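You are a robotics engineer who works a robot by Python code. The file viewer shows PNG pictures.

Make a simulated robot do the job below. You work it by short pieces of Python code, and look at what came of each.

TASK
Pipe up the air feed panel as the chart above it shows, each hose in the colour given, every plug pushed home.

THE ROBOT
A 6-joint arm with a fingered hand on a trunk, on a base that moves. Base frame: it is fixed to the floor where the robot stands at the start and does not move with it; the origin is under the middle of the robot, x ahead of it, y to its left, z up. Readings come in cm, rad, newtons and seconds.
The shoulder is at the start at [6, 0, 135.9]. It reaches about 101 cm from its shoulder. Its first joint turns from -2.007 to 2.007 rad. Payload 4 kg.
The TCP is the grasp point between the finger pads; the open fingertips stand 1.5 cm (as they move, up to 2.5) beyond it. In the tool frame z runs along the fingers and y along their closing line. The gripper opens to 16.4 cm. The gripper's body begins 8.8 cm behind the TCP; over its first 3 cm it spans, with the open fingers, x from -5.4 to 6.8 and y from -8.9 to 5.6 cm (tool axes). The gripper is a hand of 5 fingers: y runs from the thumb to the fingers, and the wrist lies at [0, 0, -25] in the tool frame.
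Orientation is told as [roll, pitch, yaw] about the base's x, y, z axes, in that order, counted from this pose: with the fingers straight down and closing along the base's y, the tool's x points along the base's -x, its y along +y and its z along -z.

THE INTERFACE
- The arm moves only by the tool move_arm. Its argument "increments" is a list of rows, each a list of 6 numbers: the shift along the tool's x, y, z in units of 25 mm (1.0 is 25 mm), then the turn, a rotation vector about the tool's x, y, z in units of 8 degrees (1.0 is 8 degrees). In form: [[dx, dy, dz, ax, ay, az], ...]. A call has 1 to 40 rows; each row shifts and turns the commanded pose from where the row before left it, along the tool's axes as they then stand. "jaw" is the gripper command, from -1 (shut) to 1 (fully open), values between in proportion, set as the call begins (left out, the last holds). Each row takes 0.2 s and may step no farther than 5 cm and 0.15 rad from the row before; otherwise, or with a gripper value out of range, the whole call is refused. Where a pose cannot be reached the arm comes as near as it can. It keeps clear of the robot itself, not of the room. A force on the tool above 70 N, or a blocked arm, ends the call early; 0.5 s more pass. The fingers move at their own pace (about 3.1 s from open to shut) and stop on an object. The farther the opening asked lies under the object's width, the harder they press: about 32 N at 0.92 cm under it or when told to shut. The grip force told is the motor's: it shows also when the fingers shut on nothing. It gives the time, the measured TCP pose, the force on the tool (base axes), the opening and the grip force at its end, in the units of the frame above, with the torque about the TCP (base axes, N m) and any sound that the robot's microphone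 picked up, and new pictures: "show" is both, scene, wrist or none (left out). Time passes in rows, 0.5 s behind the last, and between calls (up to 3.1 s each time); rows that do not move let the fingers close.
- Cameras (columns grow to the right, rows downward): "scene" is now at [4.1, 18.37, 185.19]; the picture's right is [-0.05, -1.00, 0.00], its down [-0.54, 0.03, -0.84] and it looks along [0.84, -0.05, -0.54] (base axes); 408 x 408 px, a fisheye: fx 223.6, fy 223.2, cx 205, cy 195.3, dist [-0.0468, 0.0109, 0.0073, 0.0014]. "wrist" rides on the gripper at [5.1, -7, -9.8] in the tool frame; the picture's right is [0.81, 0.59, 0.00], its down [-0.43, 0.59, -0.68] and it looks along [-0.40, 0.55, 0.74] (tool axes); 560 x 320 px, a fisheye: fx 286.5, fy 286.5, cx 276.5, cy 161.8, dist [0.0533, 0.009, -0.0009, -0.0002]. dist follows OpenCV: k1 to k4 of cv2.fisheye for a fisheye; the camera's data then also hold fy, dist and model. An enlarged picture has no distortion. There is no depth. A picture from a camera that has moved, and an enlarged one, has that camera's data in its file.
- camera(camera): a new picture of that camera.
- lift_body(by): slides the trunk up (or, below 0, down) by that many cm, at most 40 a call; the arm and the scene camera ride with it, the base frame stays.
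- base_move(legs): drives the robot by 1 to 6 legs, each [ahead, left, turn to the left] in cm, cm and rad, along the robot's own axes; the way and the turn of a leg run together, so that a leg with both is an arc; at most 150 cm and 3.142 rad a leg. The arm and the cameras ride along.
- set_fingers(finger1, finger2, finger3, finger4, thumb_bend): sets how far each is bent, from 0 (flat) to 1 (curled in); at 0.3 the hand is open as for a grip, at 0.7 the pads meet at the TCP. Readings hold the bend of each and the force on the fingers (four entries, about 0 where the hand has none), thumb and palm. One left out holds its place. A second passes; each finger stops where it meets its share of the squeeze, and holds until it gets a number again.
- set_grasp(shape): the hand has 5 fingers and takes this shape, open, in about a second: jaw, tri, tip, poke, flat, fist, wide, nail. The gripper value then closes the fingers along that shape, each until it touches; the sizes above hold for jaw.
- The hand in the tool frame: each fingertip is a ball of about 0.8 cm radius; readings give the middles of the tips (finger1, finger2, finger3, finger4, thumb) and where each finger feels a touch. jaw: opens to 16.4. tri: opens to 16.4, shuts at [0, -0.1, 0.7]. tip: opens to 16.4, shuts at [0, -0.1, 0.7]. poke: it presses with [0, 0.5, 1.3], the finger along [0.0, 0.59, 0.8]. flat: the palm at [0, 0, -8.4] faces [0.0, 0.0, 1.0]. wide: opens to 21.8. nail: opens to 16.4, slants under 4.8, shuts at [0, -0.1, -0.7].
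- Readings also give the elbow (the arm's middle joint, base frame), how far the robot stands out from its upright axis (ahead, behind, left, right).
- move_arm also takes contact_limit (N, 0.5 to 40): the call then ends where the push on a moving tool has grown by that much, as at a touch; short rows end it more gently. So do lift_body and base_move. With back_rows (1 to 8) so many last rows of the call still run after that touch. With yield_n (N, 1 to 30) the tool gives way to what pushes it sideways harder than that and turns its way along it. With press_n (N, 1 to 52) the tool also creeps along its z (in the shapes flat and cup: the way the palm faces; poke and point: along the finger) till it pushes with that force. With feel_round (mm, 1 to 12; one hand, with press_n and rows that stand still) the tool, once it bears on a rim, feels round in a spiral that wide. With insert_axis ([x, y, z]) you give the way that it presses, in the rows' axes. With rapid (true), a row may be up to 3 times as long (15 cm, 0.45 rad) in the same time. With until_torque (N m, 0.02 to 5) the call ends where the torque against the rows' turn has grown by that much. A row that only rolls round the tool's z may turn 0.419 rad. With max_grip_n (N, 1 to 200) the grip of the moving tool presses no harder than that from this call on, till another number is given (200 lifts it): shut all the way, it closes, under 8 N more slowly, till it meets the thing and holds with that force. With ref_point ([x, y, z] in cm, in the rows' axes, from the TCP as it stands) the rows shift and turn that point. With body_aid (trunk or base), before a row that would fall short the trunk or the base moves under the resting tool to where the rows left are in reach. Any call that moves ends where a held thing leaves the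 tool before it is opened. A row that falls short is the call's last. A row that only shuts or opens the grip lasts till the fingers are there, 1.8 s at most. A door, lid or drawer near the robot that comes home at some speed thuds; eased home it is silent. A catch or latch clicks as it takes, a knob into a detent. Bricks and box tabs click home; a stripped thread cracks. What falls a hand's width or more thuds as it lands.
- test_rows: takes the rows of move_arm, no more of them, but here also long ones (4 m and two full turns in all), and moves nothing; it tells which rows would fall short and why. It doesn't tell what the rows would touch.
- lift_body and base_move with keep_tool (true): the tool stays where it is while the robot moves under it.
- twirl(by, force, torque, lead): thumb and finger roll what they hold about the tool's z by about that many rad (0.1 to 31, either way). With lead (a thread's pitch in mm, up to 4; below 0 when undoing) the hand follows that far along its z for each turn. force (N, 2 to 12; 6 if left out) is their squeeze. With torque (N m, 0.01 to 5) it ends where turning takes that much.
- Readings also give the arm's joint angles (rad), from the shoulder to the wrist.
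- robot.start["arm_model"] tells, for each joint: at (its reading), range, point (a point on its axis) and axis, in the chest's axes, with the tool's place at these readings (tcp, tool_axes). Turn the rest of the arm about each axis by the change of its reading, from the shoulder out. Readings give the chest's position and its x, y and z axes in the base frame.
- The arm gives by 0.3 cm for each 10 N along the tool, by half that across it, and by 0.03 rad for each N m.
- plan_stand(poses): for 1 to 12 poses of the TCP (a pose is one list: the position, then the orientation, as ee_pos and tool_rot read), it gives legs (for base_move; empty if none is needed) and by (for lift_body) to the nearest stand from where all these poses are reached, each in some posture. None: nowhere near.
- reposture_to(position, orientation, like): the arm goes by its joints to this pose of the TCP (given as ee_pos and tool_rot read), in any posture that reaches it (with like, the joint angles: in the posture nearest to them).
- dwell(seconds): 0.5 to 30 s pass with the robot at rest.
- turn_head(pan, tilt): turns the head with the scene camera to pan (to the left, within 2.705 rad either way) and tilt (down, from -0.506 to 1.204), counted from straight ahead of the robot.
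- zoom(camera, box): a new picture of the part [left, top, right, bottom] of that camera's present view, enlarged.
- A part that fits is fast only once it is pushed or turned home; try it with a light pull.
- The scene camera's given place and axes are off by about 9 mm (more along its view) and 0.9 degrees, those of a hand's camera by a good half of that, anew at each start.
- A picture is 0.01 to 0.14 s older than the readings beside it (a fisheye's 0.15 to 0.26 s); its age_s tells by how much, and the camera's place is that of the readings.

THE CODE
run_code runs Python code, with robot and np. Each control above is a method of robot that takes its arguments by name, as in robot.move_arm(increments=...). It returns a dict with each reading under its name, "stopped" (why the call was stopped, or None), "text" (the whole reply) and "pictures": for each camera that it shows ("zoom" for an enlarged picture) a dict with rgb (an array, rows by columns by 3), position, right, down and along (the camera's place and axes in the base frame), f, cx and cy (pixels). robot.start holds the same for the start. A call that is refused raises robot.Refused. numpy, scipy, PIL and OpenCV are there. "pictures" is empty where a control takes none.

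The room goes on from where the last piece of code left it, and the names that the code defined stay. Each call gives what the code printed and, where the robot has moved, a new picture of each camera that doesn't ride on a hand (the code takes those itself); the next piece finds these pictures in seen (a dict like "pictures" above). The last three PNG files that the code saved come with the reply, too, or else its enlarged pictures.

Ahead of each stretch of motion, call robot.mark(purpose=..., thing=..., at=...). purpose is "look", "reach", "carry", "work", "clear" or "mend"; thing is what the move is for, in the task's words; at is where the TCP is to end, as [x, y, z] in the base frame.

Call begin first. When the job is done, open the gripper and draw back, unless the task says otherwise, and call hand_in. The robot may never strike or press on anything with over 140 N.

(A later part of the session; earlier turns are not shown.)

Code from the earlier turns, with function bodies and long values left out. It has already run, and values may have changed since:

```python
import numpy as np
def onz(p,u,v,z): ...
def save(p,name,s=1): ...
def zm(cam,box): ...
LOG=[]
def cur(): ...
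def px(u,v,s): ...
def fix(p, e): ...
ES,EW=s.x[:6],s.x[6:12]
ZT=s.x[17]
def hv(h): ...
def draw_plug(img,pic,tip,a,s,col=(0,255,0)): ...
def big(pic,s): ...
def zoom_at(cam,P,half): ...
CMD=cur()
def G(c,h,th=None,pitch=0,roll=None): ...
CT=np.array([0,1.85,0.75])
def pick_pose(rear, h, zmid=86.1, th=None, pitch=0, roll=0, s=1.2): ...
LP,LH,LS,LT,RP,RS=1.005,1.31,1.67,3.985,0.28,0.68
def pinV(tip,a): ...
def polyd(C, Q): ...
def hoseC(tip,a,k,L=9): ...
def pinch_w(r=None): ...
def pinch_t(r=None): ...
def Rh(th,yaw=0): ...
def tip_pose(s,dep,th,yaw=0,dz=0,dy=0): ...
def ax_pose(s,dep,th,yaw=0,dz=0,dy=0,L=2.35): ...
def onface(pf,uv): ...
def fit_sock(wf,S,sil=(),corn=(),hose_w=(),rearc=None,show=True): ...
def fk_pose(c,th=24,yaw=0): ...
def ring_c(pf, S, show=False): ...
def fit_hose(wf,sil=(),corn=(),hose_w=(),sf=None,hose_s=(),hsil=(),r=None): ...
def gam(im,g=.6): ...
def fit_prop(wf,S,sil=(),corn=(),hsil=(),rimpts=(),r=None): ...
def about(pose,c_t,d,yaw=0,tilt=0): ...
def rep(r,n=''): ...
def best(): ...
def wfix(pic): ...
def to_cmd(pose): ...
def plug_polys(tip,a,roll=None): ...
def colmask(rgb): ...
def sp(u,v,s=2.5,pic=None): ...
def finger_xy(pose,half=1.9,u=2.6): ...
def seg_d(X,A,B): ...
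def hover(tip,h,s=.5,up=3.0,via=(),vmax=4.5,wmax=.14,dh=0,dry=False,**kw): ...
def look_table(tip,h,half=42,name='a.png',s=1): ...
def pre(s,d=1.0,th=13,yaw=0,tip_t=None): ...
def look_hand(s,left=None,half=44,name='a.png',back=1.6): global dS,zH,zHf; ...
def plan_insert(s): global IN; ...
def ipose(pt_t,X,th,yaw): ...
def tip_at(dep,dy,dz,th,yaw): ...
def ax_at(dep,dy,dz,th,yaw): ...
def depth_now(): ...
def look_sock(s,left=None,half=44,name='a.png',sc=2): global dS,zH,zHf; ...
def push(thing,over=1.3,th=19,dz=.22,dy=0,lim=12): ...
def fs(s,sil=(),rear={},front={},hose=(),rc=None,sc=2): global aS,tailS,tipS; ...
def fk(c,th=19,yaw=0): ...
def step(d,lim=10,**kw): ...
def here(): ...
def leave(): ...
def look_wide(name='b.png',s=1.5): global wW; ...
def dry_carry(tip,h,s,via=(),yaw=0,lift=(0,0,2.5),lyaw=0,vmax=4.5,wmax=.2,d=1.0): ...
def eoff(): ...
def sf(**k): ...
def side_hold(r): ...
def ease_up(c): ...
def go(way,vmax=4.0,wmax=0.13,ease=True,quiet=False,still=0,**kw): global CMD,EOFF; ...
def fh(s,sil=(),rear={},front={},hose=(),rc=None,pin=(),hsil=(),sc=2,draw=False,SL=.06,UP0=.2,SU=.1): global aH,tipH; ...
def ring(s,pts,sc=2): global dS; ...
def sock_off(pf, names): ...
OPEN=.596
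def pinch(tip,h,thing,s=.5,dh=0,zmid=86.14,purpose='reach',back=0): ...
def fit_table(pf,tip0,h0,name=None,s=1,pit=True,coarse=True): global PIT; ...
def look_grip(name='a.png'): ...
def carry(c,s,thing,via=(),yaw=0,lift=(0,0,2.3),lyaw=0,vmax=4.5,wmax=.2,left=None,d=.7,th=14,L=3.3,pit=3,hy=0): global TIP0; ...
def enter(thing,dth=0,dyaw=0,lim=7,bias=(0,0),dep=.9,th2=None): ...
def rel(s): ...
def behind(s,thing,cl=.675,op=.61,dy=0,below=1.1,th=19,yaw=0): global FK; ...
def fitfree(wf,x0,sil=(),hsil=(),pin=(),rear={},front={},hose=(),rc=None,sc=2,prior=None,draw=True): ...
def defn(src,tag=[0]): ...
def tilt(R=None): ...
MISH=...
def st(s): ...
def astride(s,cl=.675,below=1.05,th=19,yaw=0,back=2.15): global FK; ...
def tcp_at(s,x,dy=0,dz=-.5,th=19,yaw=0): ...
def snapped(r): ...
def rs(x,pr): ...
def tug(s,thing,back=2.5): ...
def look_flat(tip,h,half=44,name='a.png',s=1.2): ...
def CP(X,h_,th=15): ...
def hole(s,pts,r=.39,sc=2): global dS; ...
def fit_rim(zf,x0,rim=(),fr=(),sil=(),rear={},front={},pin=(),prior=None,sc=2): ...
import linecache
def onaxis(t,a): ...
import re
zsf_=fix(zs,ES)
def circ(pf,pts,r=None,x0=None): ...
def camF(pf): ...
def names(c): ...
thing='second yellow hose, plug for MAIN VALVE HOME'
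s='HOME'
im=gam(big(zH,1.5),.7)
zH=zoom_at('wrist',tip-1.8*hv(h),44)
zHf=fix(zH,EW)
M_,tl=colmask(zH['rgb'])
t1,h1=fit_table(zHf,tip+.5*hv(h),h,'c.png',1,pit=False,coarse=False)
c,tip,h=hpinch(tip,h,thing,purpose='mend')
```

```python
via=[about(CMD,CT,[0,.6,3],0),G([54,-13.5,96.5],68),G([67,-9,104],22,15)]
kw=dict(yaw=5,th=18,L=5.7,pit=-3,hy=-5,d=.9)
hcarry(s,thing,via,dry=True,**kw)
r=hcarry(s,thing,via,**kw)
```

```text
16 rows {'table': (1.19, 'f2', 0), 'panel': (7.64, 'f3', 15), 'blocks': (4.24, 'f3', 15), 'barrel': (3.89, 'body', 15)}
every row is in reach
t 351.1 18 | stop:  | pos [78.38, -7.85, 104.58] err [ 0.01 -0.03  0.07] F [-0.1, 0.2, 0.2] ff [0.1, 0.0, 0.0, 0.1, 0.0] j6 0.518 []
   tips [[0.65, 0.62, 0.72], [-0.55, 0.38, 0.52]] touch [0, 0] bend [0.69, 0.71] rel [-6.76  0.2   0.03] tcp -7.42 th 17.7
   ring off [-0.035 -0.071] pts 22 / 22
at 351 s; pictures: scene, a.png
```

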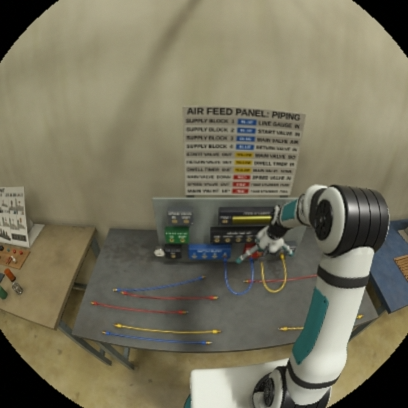

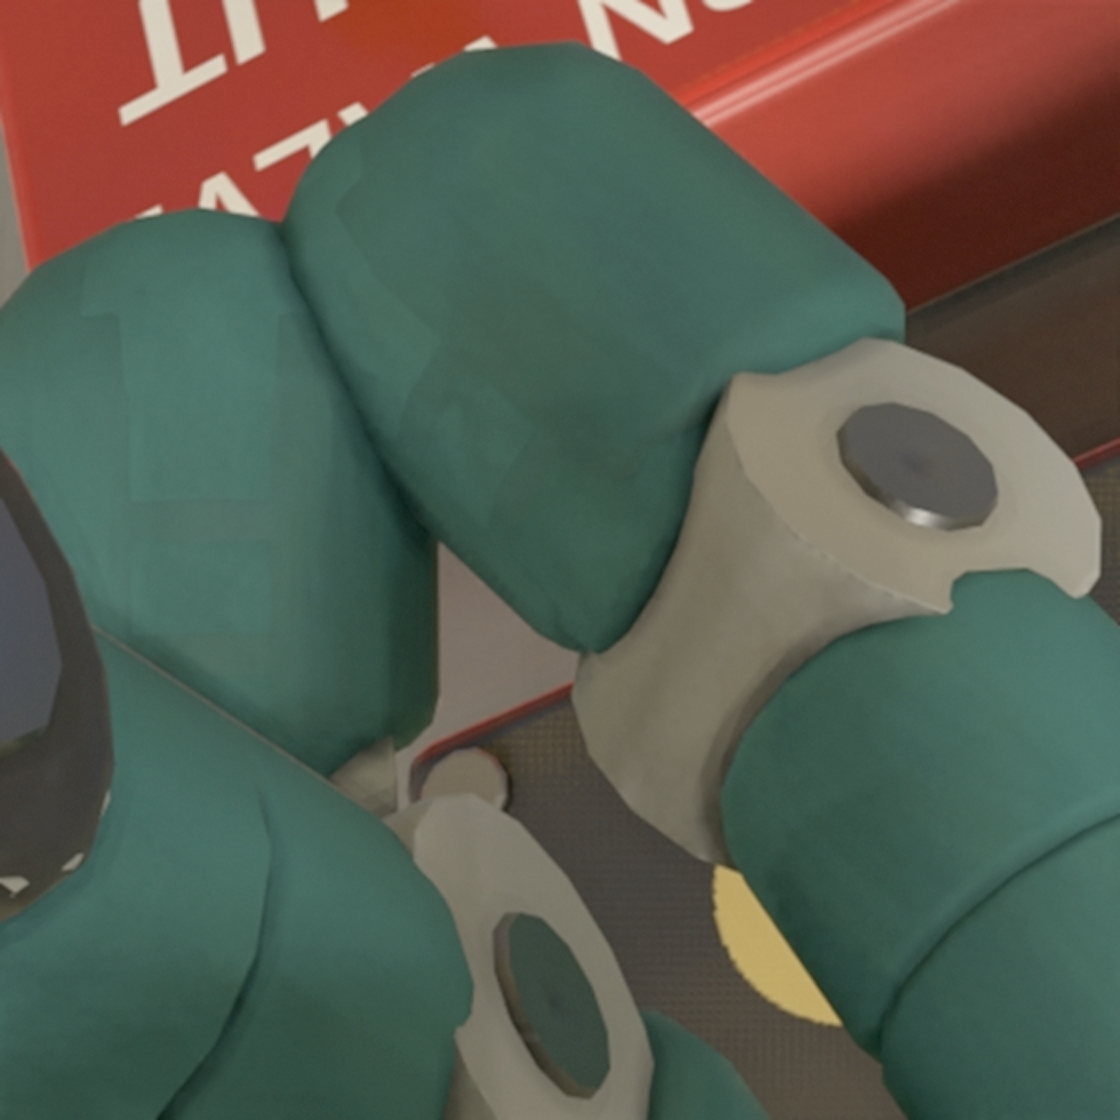

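```python
MISH.append('yellow Y3 slipped from the pinch at lift-off (stayed on table)')
zs=zm('scene',[265,285,375,355]);zsf=fix(zs,ES);save(big(zs,2.5),'a.png')
print(LOG[-1]['text'][:600])
tip,h=find([47.5,-11],90)
```

```text
clock: 351.1
ee_pos: [78.38, -7.85, 104.58]
tool_rot: [0.309, 0.006, -1.507]
wrist_force: [-0.1, 0.2, 0.2]
mean force: [0.32, 0.04, -0.59]
torque: [0.0, 0.0, 0.0]
grip_width: 11.72
gripper_force: 0.1
shape: fingers
bend: [0.01, 0.69, 0.71, 0.01, 1.0]
finger forces: [0.1, 0.0, 0.0, 0.1, 0.0, 0.1]
fingertips: [[11.2, -3.54, -1.1], [0.65, 0.62, 0.72], [-0.55, 0.38, 0.52], [-11.05, -3.59, -1.07], [0.05, 2.9, -4.05]]
joint angles: [0.176, 0.433, 0.0, 1.89, 0.155, 0.518, -0.358]
elbow: [38.87, -3.24, 153.49]
joints allow a turn about the tool's z of: [3.316, -2.618]
trunk travel left (down, up): [-7
   table plug [ 50.25 -12.45  85.75] h 80.2 pitch 0.0 fill 0.83
at 351 s; pictures: a.png, b.png
```

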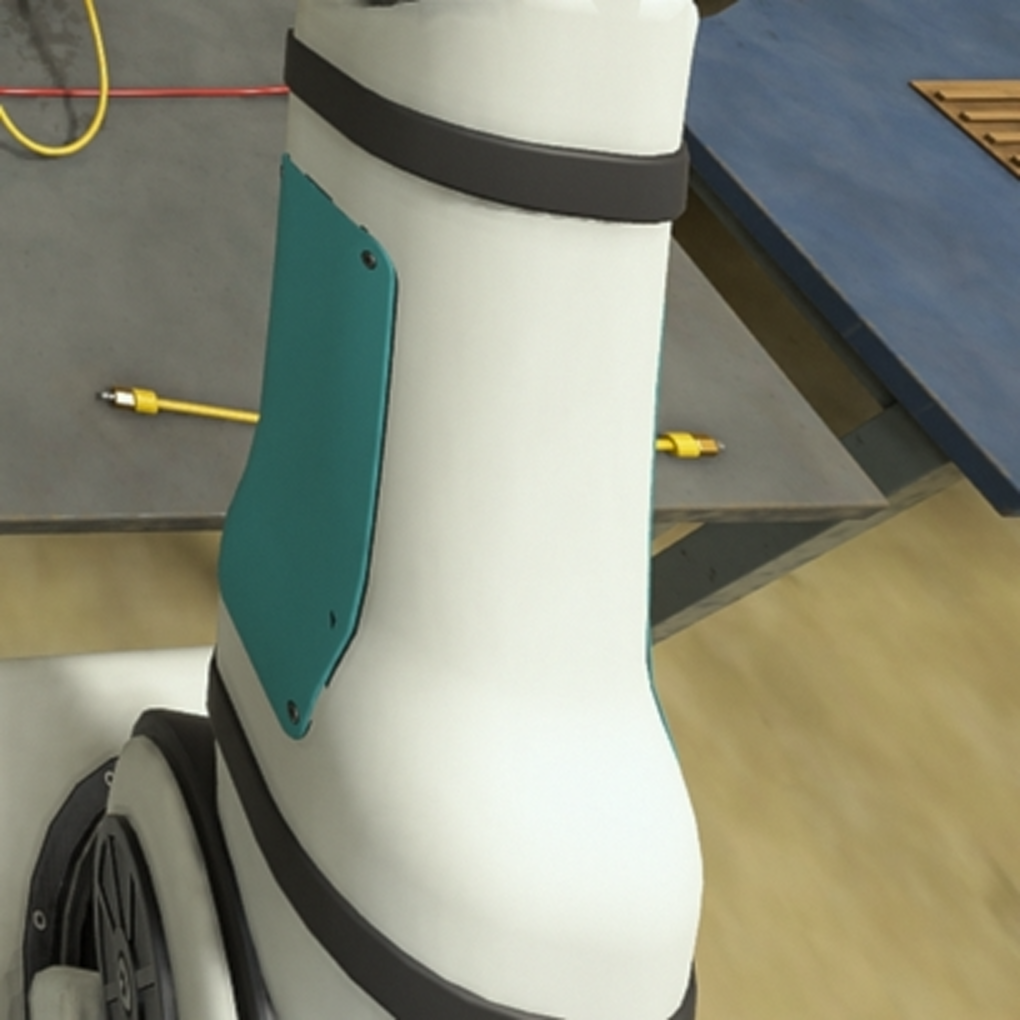

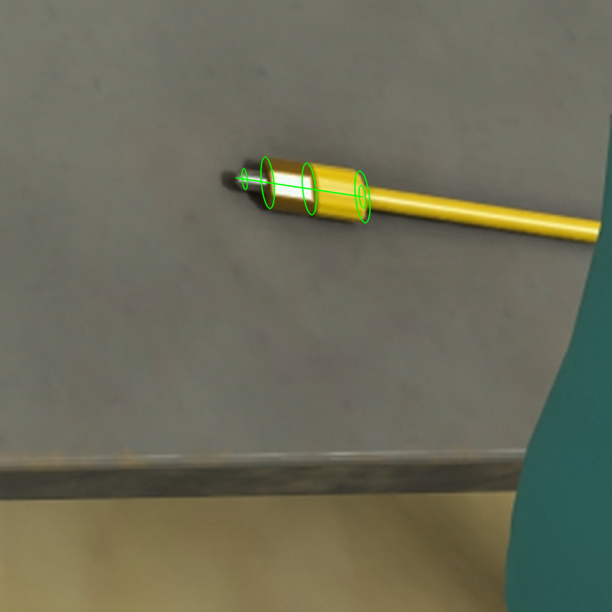

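```python
TH=14
robot.mark(purpose='mend',thing=thing,at=[float(x) for x in pick_pose(tip-LT*hv(h),h,s=-.6)[0]])
sf(finger2=OPEN,finger3=OPEN)
r=hover(tip,h,s=-.55,up=2.2,via=[G([66,-11,101],35),G([53,-16,92],80)],wmax=.148,dh=5,still=1)
tip,h=look_table(tip,h);tip,h=look_flat(np.r_[tip[:2],ZT],h,name='b.png')
c,tip,h=hpinch(tip,h,thing,s=-.5,zmid=86.17,cl=(.715,.715),purpose='mend')
```

```text
t 352.4 fingers | stop:  | pos [78.39, -7.87, 104.56] err [ 0.02 -0.05  0.05] F [0.6, 0.0, 0.4] ff [0.0, 0.0, 0.0, 0.0, 0.0] j6 0.517 []
12 rows {'table': (2.38, 'f2', 11), 'panel': (7.95, 'f3', 0), 'blocks': (4.55, 'f3', 0), 'barrel': (5.67, 'f3', 0)}
t 355.3 13 | stop:  | pos [49.41, -18.81, 88.34] err [ 0.21 -0.02 -0.09] F [0.1, -0.4, -0.7] ff [0.0, 0.0, 0.0, 0.0, 0.0] j6 0.476 []
   table plug [ 50.16 -12.51  85.69] h 79.0 pitch -3.6 fill 0.99
   table plug [ 50.14 -12.38  85.75] h 80.4 pitch 0.0 fill 0.98
t 356.2 3 | stop:  | pos [49.41, -18.71, 86.23] err [ 0.28 -0.01 -0.22] F [0.7, 0.5, -0.2] ff [0.0, 0.0, 0.0, 0.0, 0.0] j6 0.438 []
   table plug [ 50.18 -12.65  85.75] h 80.1 pitch 0.0 fill 0.96
   off along -0.35 lat 0.11 dz 0.15
t 357.5 fingers | stop:  | pos [49.31, -18.62, 86.58] err [0.18 0.08 0.13] F [-0.2, 3.0, 8.5] ff [0.1, 8.5, 0.7, 0.0, 0.1] j6 0.449 []
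   tips [[0.86, 0.97, 0.98], [-0.79, 0.83, 0.82]] pinch z 85.94
at 358 s; pictures: scene, b.png, c.png, a.png
```

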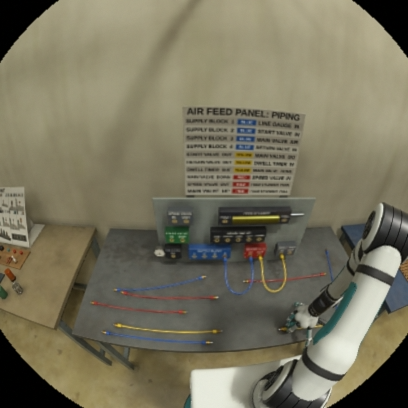

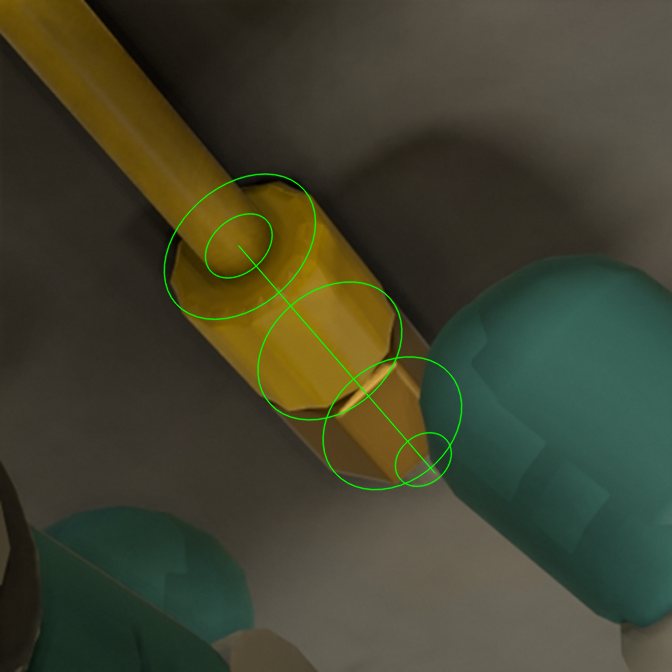

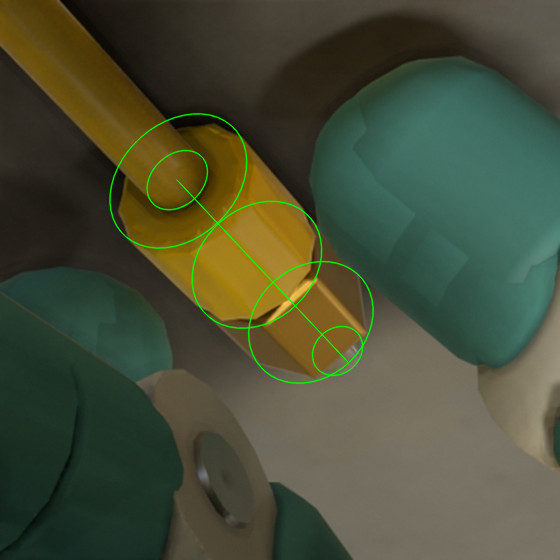

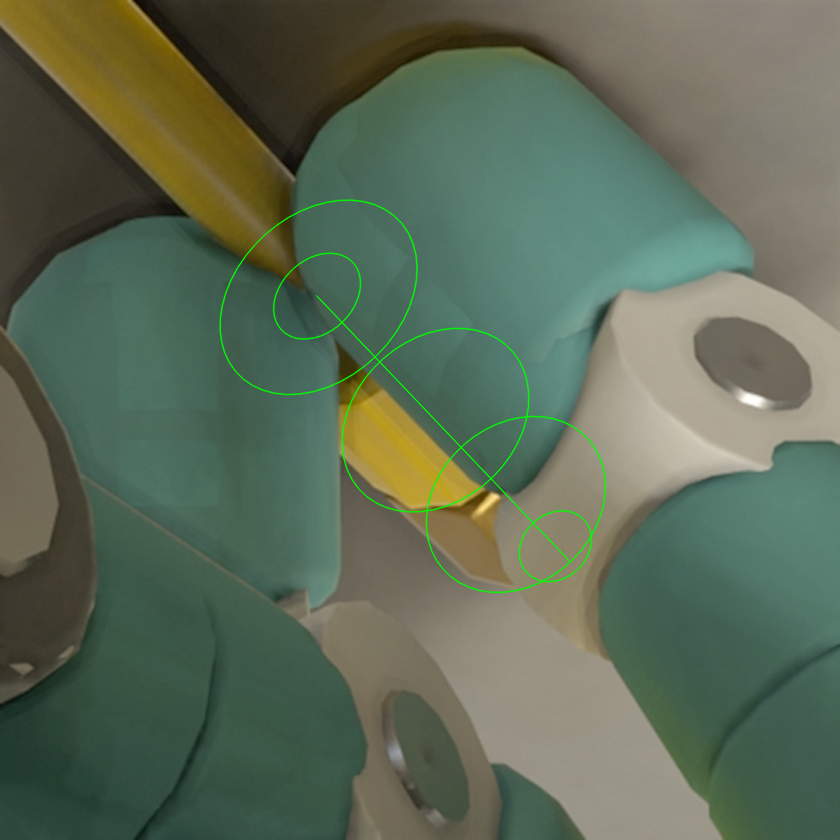

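```python
defn('''
def hlift(thing,s,up=2.5):
    global zH,zHf,zsf_
    robot.mark(purpose='carry',thing=thing,at=[float(x) for x in PT[s]-6*NX()])
    p,R=CMD;r=run([(p+[0,0,z],R) for z in(.3,.7,1.4,up)],1);print('   tips',r['fingertips'][1:3],'pinch z %.2f'%pinch_w()[2])
    y=R@frame_t(AL,13)[:,0];y[2]=0
    zH=zoom_at('wrist',pinch_w()+2.3*y,46);zHf=fix(zH,EW);save(gam(big(zH,2),.7),'a.png')
    zs=zoom_at('scene',pinch_w()+2.2*y,17);zsf_=fix(zs,ES);save(big(zs,2),'b.png');return r
''')
r=hlift(thing,s)
```

```text
t 359.0 5 | stop:  | pos [49.25, -18.84, 88.84] err [ 0.12 -0.14 -0.11] F [-0.4, 0.4, -0.6] ff [0.0, 0.2, 0.2, 0.1, 0.0] j6 0.487 []
   tips [[0.88, 0.09, 0.71], [-0.82, -0.06, 0.59]] pinch z 88.21
at 359 s; pictures: scene, a.png, b.png
```

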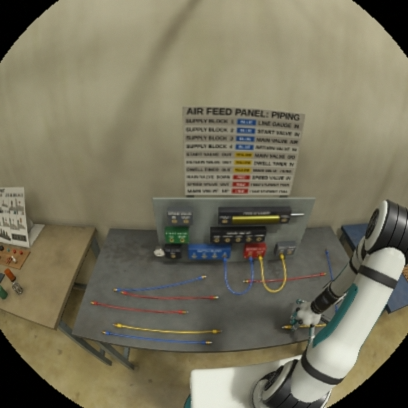

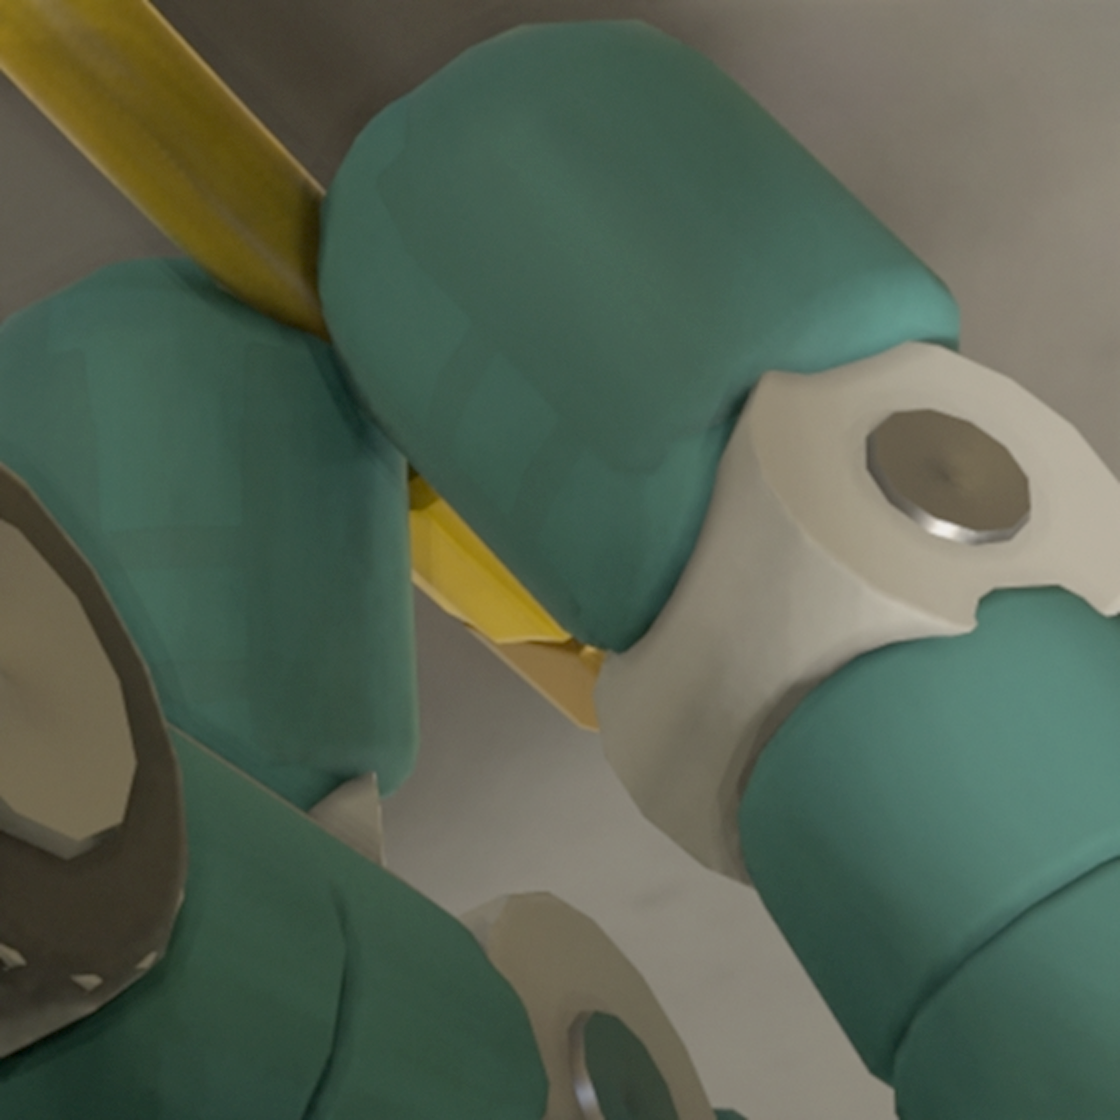

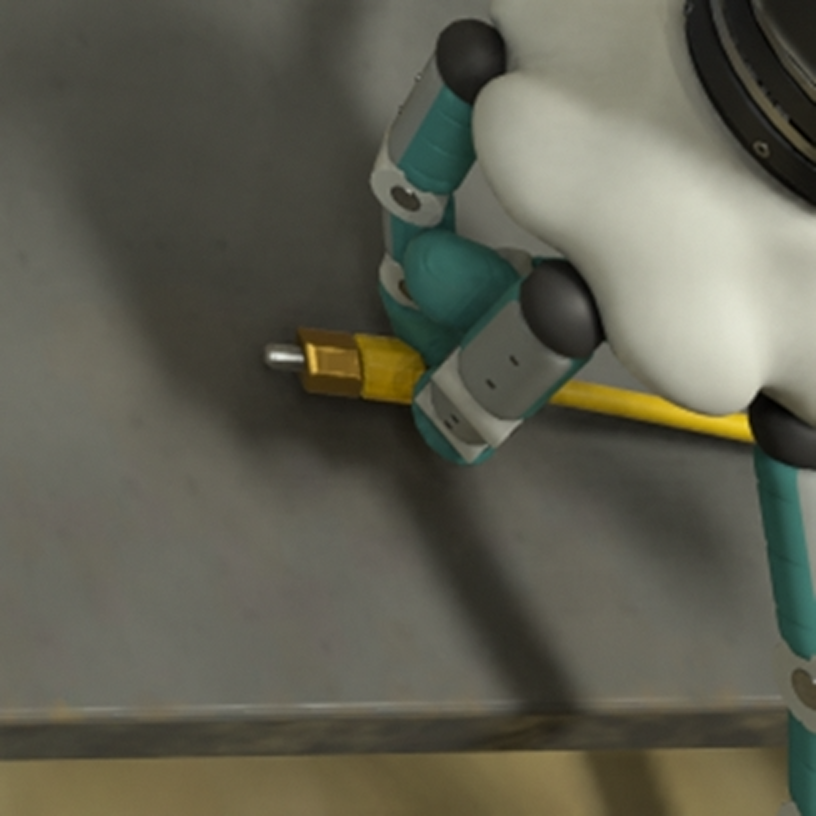

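```python
mid=pinch_w()
V=[dict(pic=zHf,sil=[(418,585),(445,610)],rim=[(412,514),(435,502)],fr=[(495,641),(565,641)],hsil=[(490,642),(540,688),(575,721)],hose=[(70,20),(170,135),(250,225)]),
   dict(pic=zsf_,sg=.05,shift=True,pin=[(265,356),(285,344),(285,370)],sil=[(362,335),(390,337),(368,399),(400,403)],hsil=[(305,327),(340,331),(305,393),(345,396),(299,350)],hose=[(565,394),(620,402),(680,414),(735,426)])]
t_,a_,H=fit3(V,np.r_[mid+5*hv(h)-[0,0,.4],h,-3],UP=(.15,.2))
p,R=cur();GRIP=dict(tip=R.T@(t_-p),a=R.T@a_,mid=pinch_t());print(GRIP)
```

```text
tip [ 49.86 -13.79  87.6 ] head 81.7 (in hand -5.0) pitch -4.3 L 4.94 lat -0.20 up 0.26 rms 0.80 sd [0.06 0.09 0.1  0.76 1.37] k [ 0.037 -0.011 -0.    -0.     0.004  0.     0.   ] shift [-0.07  0.14]
{'tip': array([-0.194,  4.619,  2.465]), 'a': array([-0.087,  0.943,  0.32 ]), 'mid': array([0.03 , 0.015, 0.65 ])}
at 359 s; pictures: b.png, c.png
```

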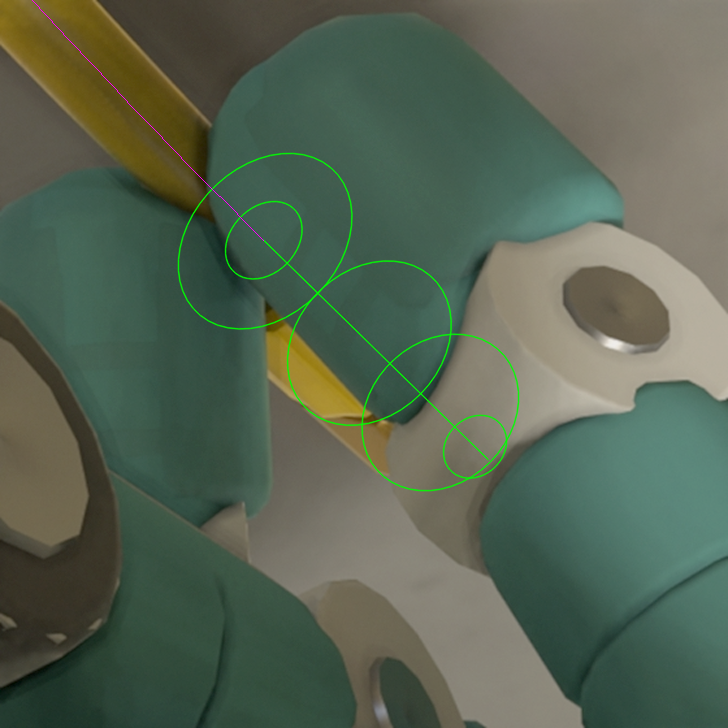

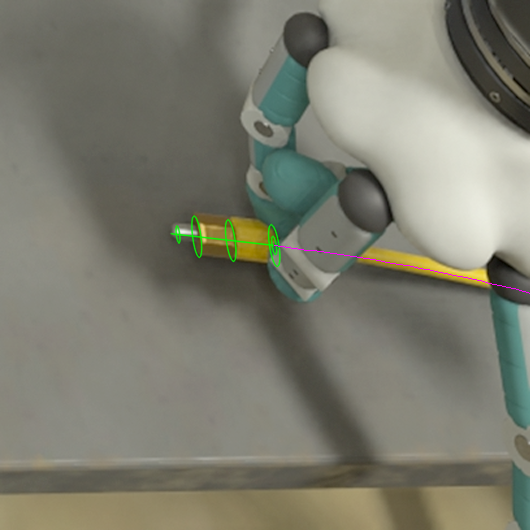

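```python
defn('''
def hcarry(s,thing,via=(),yaw=None,th=None,pit=1,d=.8,left=None,vmax=3.2,wmax=.12,vz=1.7,dry=False):
    global TIP0
    TIP0=GRIP['tip'];a=GRIP['a']
    if th is None: th=np.degrees(np.arctan2(a[2],a[1]))+pit
    if yaw is None: yaw=-np.degrees(np.arcsin(a[0]))
    pe=pre(s,d,th,yaw);pe=(pe[0]-[.1,0,.05],pe[1])
    ps=path2(list(via)+[(pe[0]-2.0*NX()+[0,0,.3],pe[1]),pe],CMD,vmax,wmax,vz=vz)
    print(len(ps),'rows th %.1f yaw %.1f'%(th,yaw),clearance(ps,(1.0,11.7)))
    t=robot.test_rows(increments=rows_from(ps,CMD))['text'].split('fingertips')[0].strip()
    if dry or 'every row' not in t: print(t);return
    robot.mark(purpose='carry',thing=thing,at=[float(x) for x in pe[0]])
    r=run(ps,2);st(s);hlook(s,left);return r
''')
via=[about(CMD,CT,[.5,1.5,2.5],-3),G([56,-13,96.5],60,16),G([67.5,-9,103.5],22,19)]
r=hcarry(s,thing,via,th=20,yaw=4)
```

```text
16 rows th 20.0 yaw 4.0 {'table': (3.63, 'f2', 0), 'panel': (6.48, 'f3', 15), 'blocks': (3.08, 'f3', 15), 'barrel': (2.88, 'body', 15)}
t 362.8 18 | stop:  | pos [80.09, -7.95, 105.05] err [0.37 0.   0.16] F [-0.3, -0.6, 0.0] ff [0.0, 0.1, 0.0, 0.0, 0.1] j6 0.496 ['heard: thud']
   tips [[0.59, -1.01, 0.26], [-0.35, -0.06, 0.51]] touch [0, 0] bend [0.74, 0.72] rel [-6.09  0.12  0.38] tcp -5.71 th 19.9
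   no ring
at 363 s; pictures: scene, a.png
```

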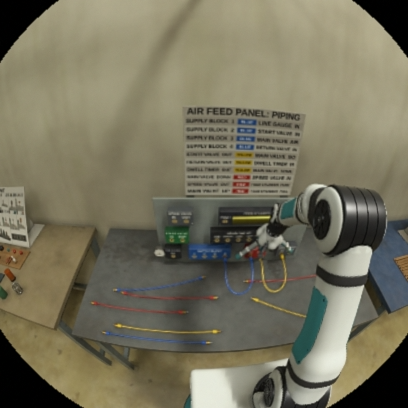

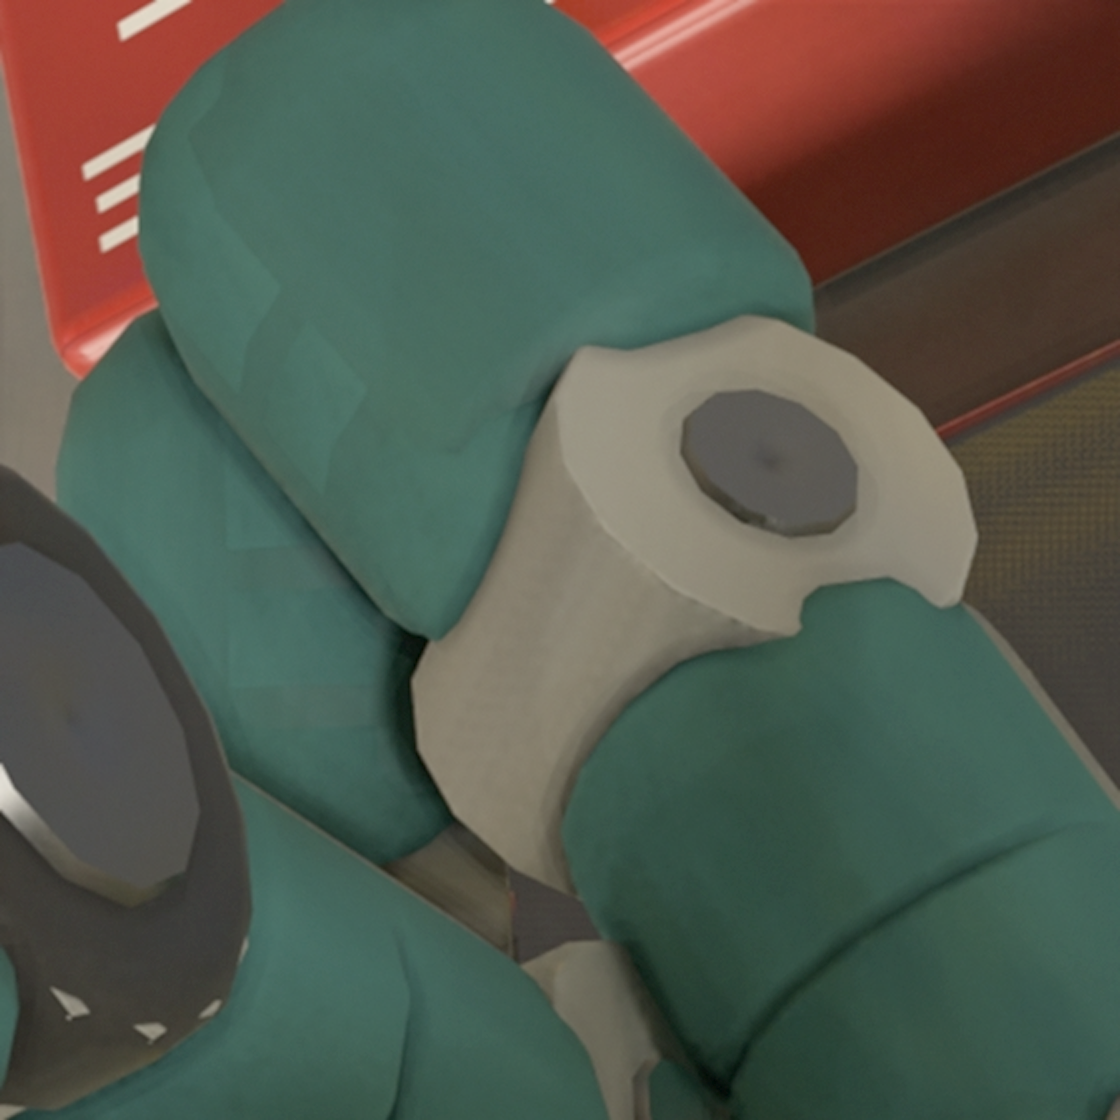

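```python
MISH.append('yellow Y3 plug fell ~15 cm to table in carry')
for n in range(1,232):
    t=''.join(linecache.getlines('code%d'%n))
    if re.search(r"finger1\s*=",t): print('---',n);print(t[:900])
for r_ in LOG:
    if 'bend' in r_ and (r_['bend'][0]>.05 or r_['bend'][3]>.05): print(r_['clock'],r_['bend'],r_['fingertips'][:4],r_['finger forces'][:4],r_['ee_pos'][2])
zs=zm('scene',[235,270,335,340]);zsf=fix(zs,ES);save(big(zs,2.5),'a.png')
```

```text
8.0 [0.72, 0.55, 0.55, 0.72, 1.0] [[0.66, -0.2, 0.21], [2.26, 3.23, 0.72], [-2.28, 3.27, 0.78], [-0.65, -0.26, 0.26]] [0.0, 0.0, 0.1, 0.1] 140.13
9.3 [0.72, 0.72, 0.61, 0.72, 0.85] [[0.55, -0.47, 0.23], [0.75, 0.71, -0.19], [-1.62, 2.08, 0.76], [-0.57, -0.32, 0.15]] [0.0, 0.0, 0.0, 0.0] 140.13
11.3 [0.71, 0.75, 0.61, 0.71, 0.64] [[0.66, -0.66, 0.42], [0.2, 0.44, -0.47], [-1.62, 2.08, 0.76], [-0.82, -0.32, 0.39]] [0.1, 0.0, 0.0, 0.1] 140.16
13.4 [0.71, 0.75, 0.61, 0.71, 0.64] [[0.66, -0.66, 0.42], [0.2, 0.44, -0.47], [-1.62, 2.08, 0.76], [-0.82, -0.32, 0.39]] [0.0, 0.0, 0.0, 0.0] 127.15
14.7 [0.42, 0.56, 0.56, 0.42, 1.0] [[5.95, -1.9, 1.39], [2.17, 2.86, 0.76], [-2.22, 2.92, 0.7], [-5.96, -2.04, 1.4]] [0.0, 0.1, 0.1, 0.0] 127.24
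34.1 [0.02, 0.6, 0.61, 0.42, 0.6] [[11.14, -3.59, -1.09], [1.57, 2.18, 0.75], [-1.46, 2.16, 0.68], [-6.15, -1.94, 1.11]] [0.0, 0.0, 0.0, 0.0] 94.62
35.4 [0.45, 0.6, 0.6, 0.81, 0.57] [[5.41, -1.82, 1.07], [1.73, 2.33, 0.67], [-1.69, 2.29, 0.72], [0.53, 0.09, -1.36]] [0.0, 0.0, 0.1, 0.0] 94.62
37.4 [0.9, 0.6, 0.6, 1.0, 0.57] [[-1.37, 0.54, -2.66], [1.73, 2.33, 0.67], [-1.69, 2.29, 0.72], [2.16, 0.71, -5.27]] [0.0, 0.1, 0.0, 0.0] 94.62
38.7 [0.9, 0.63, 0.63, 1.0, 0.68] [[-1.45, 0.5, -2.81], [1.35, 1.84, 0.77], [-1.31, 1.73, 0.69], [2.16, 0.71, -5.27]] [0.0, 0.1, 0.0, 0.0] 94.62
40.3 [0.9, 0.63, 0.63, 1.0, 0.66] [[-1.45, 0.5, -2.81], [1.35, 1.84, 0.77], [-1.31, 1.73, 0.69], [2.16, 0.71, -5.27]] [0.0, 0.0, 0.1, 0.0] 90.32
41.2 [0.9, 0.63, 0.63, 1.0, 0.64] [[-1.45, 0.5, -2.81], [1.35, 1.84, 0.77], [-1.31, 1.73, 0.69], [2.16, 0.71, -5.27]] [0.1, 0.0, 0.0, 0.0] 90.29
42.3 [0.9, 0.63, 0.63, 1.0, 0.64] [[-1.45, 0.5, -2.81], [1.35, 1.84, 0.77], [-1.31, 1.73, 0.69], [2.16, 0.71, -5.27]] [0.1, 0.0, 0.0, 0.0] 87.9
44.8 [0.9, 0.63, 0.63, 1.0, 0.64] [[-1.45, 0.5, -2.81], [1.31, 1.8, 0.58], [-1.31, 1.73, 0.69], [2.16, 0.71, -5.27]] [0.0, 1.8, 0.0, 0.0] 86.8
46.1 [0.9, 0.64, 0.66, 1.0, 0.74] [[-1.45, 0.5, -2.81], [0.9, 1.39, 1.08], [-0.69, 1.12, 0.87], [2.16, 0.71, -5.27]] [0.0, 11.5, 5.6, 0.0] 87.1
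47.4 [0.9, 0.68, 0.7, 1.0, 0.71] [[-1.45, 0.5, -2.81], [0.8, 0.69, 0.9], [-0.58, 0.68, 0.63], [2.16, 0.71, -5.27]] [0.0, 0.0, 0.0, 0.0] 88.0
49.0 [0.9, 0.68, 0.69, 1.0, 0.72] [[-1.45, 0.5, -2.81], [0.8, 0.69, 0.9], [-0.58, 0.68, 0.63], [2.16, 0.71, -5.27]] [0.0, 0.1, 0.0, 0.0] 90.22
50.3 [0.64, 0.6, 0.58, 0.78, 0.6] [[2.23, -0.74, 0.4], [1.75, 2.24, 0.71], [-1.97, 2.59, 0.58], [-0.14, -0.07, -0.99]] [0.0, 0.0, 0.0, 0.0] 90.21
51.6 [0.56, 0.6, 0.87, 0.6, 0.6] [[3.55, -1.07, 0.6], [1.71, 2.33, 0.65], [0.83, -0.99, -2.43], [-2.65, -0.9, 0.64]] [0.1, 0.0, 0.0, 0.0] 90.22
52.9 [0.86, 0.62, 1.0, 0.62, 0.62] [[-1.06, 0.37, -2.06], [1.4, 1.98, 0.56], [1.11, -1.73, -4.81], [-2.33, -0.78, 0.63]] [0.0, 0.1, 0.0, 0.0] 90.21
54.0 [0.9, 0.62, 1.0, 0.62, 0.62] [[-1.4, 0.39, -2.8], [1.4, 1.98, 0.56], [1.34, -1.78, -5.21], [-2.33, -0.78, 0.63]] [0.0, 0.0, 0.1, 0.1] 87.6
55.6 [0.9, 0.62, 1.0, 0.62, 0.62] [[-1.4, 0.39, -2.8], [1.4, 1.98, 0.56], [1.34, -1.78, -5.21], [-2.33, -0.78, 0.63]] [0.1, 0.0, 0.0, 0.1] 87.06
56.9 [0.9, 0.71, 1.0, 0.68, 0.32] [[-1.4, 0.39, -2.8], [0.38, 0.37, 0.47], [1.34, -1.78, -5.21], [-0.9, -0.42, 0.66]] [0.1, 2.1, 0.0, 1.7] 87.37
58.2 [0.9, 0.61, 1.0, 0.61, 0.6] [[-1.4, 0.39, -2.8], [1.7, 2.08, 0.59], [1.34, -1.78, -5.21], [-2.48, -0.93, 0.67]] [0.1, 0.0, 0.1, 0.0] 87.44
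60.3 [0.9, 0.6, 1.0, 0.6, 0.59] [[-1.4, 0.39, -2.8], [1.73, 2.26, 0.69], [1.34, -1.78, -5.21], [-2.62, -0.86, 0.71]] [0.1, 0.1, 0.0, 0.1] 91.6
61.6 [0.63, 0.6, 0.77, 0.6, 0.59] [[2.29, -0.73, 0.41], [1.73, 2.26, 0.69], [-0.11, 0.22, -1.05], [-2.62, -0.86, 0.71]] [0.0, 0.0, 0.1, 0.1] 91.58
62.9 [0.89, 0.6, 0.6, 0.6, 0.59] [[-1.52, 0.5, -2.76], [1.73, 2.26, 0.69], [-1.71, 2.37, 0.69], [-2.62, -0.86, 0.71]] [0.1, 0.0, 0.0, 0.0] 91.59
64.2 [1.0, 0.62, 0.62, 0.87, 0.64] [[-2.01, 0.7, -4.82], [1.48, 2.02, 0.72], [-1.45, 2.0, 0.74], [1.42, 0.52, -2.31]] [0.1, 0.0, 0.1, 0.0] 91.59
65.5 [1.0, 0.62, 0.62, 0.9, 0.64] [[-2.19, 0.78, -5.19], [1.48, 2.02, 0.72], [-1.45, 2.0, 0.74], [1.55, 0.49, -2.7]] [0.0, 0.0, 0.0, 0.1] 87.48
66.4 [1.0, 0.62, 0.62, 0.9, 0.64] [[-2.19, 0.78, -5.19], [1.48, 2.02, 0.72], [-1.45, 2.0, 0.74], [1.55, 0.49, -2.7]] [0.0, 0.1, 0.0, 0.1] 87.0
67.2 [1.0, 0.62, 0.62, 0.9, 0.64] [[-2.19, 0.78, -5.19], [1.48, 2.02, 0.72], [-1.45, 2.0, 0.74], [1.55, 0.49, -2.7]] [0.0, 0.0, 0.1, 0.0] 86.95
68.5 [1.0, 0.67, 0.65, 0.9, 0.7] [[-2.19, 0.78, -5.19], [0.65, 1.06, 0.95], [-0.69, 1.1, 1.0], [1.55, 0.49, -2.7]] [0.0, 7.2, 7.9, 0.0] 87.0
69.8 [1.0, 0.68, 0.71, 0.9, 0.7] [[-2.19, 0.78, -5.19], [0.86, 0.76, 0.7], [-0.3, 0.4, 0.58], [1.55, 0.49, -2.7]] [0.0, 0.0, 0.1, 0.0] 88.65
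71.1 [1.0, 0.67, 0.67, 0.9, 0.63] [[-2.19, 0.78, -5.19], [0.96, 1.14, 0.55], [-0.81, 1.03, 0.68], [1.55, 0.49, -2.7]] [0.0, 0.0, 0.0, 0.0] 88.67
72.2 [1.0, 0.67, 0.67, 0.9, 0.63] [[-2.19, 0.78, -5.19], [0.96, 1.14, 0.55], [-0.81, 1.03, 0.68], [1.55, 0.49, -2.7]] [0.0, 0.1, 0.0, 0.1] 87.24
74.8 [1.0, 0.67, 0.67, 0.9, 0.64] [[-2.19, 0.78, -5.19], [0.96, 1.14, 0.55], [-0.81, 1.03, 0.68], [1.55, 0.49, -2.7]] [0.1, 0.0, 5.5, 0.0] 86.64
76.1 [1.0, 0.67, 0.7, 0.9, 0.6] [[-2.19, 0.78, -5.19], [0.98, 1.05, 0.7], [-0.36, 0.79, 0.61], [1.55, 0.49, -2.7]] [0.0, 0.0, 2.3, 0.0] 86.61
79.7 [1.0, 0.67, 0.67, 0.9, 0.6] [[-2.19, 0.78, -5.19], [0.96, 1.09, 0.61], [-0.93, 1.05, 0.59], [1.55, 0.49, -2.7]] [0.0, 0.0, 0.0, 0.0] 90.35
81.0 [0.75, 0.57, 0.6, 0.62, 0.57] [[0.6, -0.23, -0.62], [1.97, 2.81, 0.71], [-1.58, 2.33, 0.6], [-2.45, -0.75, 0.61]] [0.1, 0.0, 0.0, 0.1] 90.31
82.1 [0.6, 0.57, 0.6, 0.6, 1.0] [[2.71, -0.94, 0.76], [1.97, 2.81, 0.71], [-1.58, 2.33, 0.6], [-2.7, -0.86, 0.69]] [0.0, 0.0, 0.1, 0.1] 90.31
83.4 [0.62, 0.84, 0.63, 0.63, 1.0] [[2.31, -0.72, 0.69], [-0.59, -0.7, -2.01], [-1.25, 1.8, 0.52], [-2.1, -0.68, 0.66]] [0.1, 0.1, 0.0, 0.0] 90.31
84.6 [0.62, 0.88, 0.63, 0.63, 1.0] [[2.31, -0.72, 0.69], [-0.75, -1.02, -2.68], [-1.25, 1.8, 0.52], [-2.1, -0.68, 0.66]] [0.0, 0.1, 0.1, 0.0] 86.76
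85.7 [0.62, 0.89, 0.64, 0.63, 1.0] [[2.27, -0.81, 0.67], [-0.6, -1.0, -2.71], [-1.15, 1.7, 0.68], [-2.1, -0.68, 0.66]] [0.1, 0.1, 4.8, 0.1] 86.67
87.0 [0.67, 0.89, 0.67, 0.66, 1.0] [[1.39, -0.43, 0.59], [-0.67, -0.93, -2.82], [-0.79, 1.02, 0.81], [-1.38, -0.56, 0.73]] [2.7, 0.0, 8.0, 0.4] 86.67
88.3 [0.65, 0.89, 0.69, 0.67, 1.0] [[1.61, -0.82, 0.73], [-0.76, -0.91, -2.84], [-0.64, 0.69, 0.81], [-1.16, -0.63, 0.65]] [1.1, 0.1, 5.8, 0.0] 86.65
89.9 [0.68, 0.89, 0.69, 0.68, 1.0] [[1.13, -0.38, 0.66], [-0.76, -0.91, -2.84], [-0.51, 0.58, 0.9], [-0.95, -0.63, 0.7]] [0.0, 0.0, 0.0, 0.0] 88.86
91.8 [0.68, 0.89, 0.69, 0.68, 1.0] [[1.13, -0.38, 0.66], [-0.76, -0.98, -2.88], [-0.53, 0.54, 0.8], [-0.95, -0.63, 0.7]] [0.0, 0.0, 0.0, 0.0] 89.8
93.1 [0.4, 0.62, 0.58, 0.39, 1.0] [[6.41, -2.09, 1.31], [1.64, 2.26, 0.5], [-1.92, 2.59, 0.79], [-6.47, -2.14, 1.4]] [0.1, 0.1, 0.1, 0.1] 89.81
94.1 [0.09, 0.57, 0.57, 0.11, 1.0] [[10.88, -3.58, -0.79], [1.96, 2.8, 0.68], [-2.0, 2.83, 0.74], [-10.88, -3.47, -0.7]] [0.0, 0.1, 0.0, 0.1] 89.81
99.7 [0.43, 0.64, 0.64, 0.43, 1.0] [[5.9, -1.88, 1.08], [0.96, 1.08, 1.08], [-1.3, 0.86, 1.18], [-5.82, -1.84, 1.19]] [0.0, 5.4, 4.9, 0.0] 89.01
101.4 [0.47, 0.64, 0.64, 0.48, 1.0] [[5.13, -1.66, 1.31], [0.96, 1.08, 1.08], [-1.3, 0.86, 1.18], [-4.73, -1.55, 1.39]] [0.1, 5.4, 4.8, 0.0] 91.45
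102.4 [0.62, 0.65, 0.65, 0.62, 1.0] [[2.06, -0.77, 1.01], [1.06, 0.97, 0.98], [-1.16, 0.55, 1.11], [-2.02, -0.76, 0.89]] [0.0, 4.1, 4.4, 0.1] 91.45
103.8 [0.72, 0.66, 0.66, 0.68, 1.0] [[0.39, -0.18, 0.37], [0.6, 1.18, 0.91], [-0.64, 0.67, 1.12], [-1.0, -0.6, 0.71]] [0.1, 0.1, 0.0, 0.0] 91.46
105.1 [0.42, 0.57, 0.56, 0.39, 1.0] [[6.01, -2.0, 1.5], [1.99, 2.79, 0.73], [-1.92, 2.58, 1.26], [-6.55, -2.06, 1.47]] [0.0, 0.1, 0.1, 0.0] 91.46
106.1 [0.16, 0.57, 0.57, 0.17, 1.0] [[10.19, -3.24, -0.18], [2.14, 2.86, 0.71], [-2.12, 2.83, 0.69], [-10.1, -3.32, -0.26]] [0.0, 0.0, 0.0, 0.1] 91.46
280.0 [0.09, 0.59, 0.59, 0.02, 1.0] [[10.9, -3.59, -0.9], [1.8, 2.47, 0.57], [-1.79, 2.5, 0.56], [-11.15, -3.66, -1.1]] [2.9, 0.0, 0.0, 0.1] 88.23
at 363 s; pictures: a.png
```

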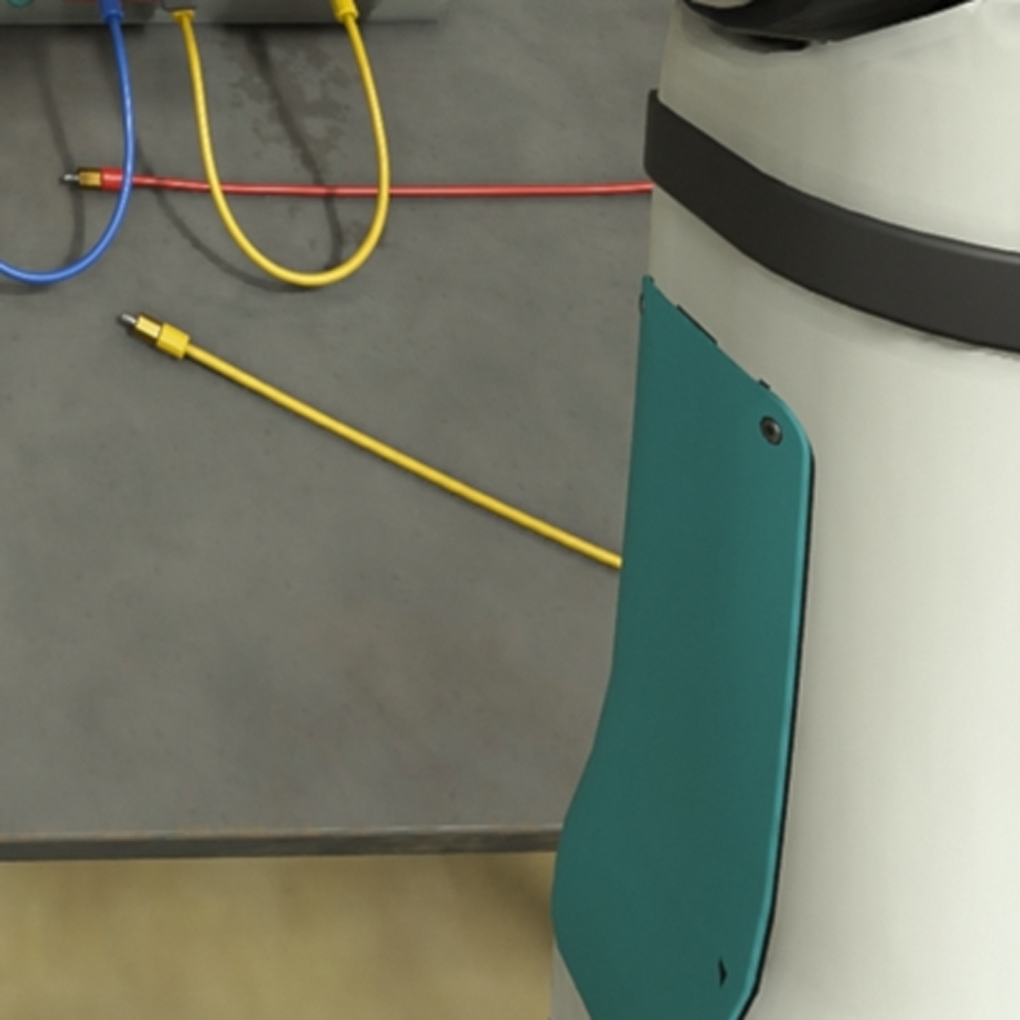

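```python
a_=sp(120,318);b_=sp(186,347);h=float(np.degrees(np.arctan2(*(a_-b_)[[1,0]])));tip,h=find(a_,h)
for uv,z in(((310,282),86),((310,282),88),((240,240),88),((240,240),90),((370,240),88),((370,240),90)):
    print(uv,np.round(onz(zsf,*px(*uv,2.5),z),1))
TH=15
hover(tip,h,s=-.6,up=2.2,via=[G([70,-9,103],25),G([63.5,-7.5,96],h)],wmax=.148,dh=5,dry=True)
```

```text
table plug [67.59 -3.45 85.75] h 57.2 pitch 0.0 fill 0.99
(310, 282) [ 69.1 -15.3  86. ]
(310, 282) [ 67.9 -14.5  88. ]
(240, 240) [ 70.7 -11.1  88. ]
(240, 240) [ 69.4 -10.4  90. ]
(370, 240) [ 70.4 -19.1  88. ]
(370, 240) [ 69.2 -18.1  90. ]
10 rows {'table': (2.5, 'f2', 9), 'panel': (6.91, 'f3', 0), 'blocks': (3.51, 'f3', 0), 'barrel': (4.52, 'f3', 0)}
every row is in reach
fingertips at the last pose, as now bent (base frame): [[52.4, -7.1, 88.7], [63.1, -9.5, 88.0], [64.3, -9.1, 88.1], [72.1, -17.5, 88.7], [64.8, -7.5, 93.2]]
at 363 s; pictures: scene, b.png
```

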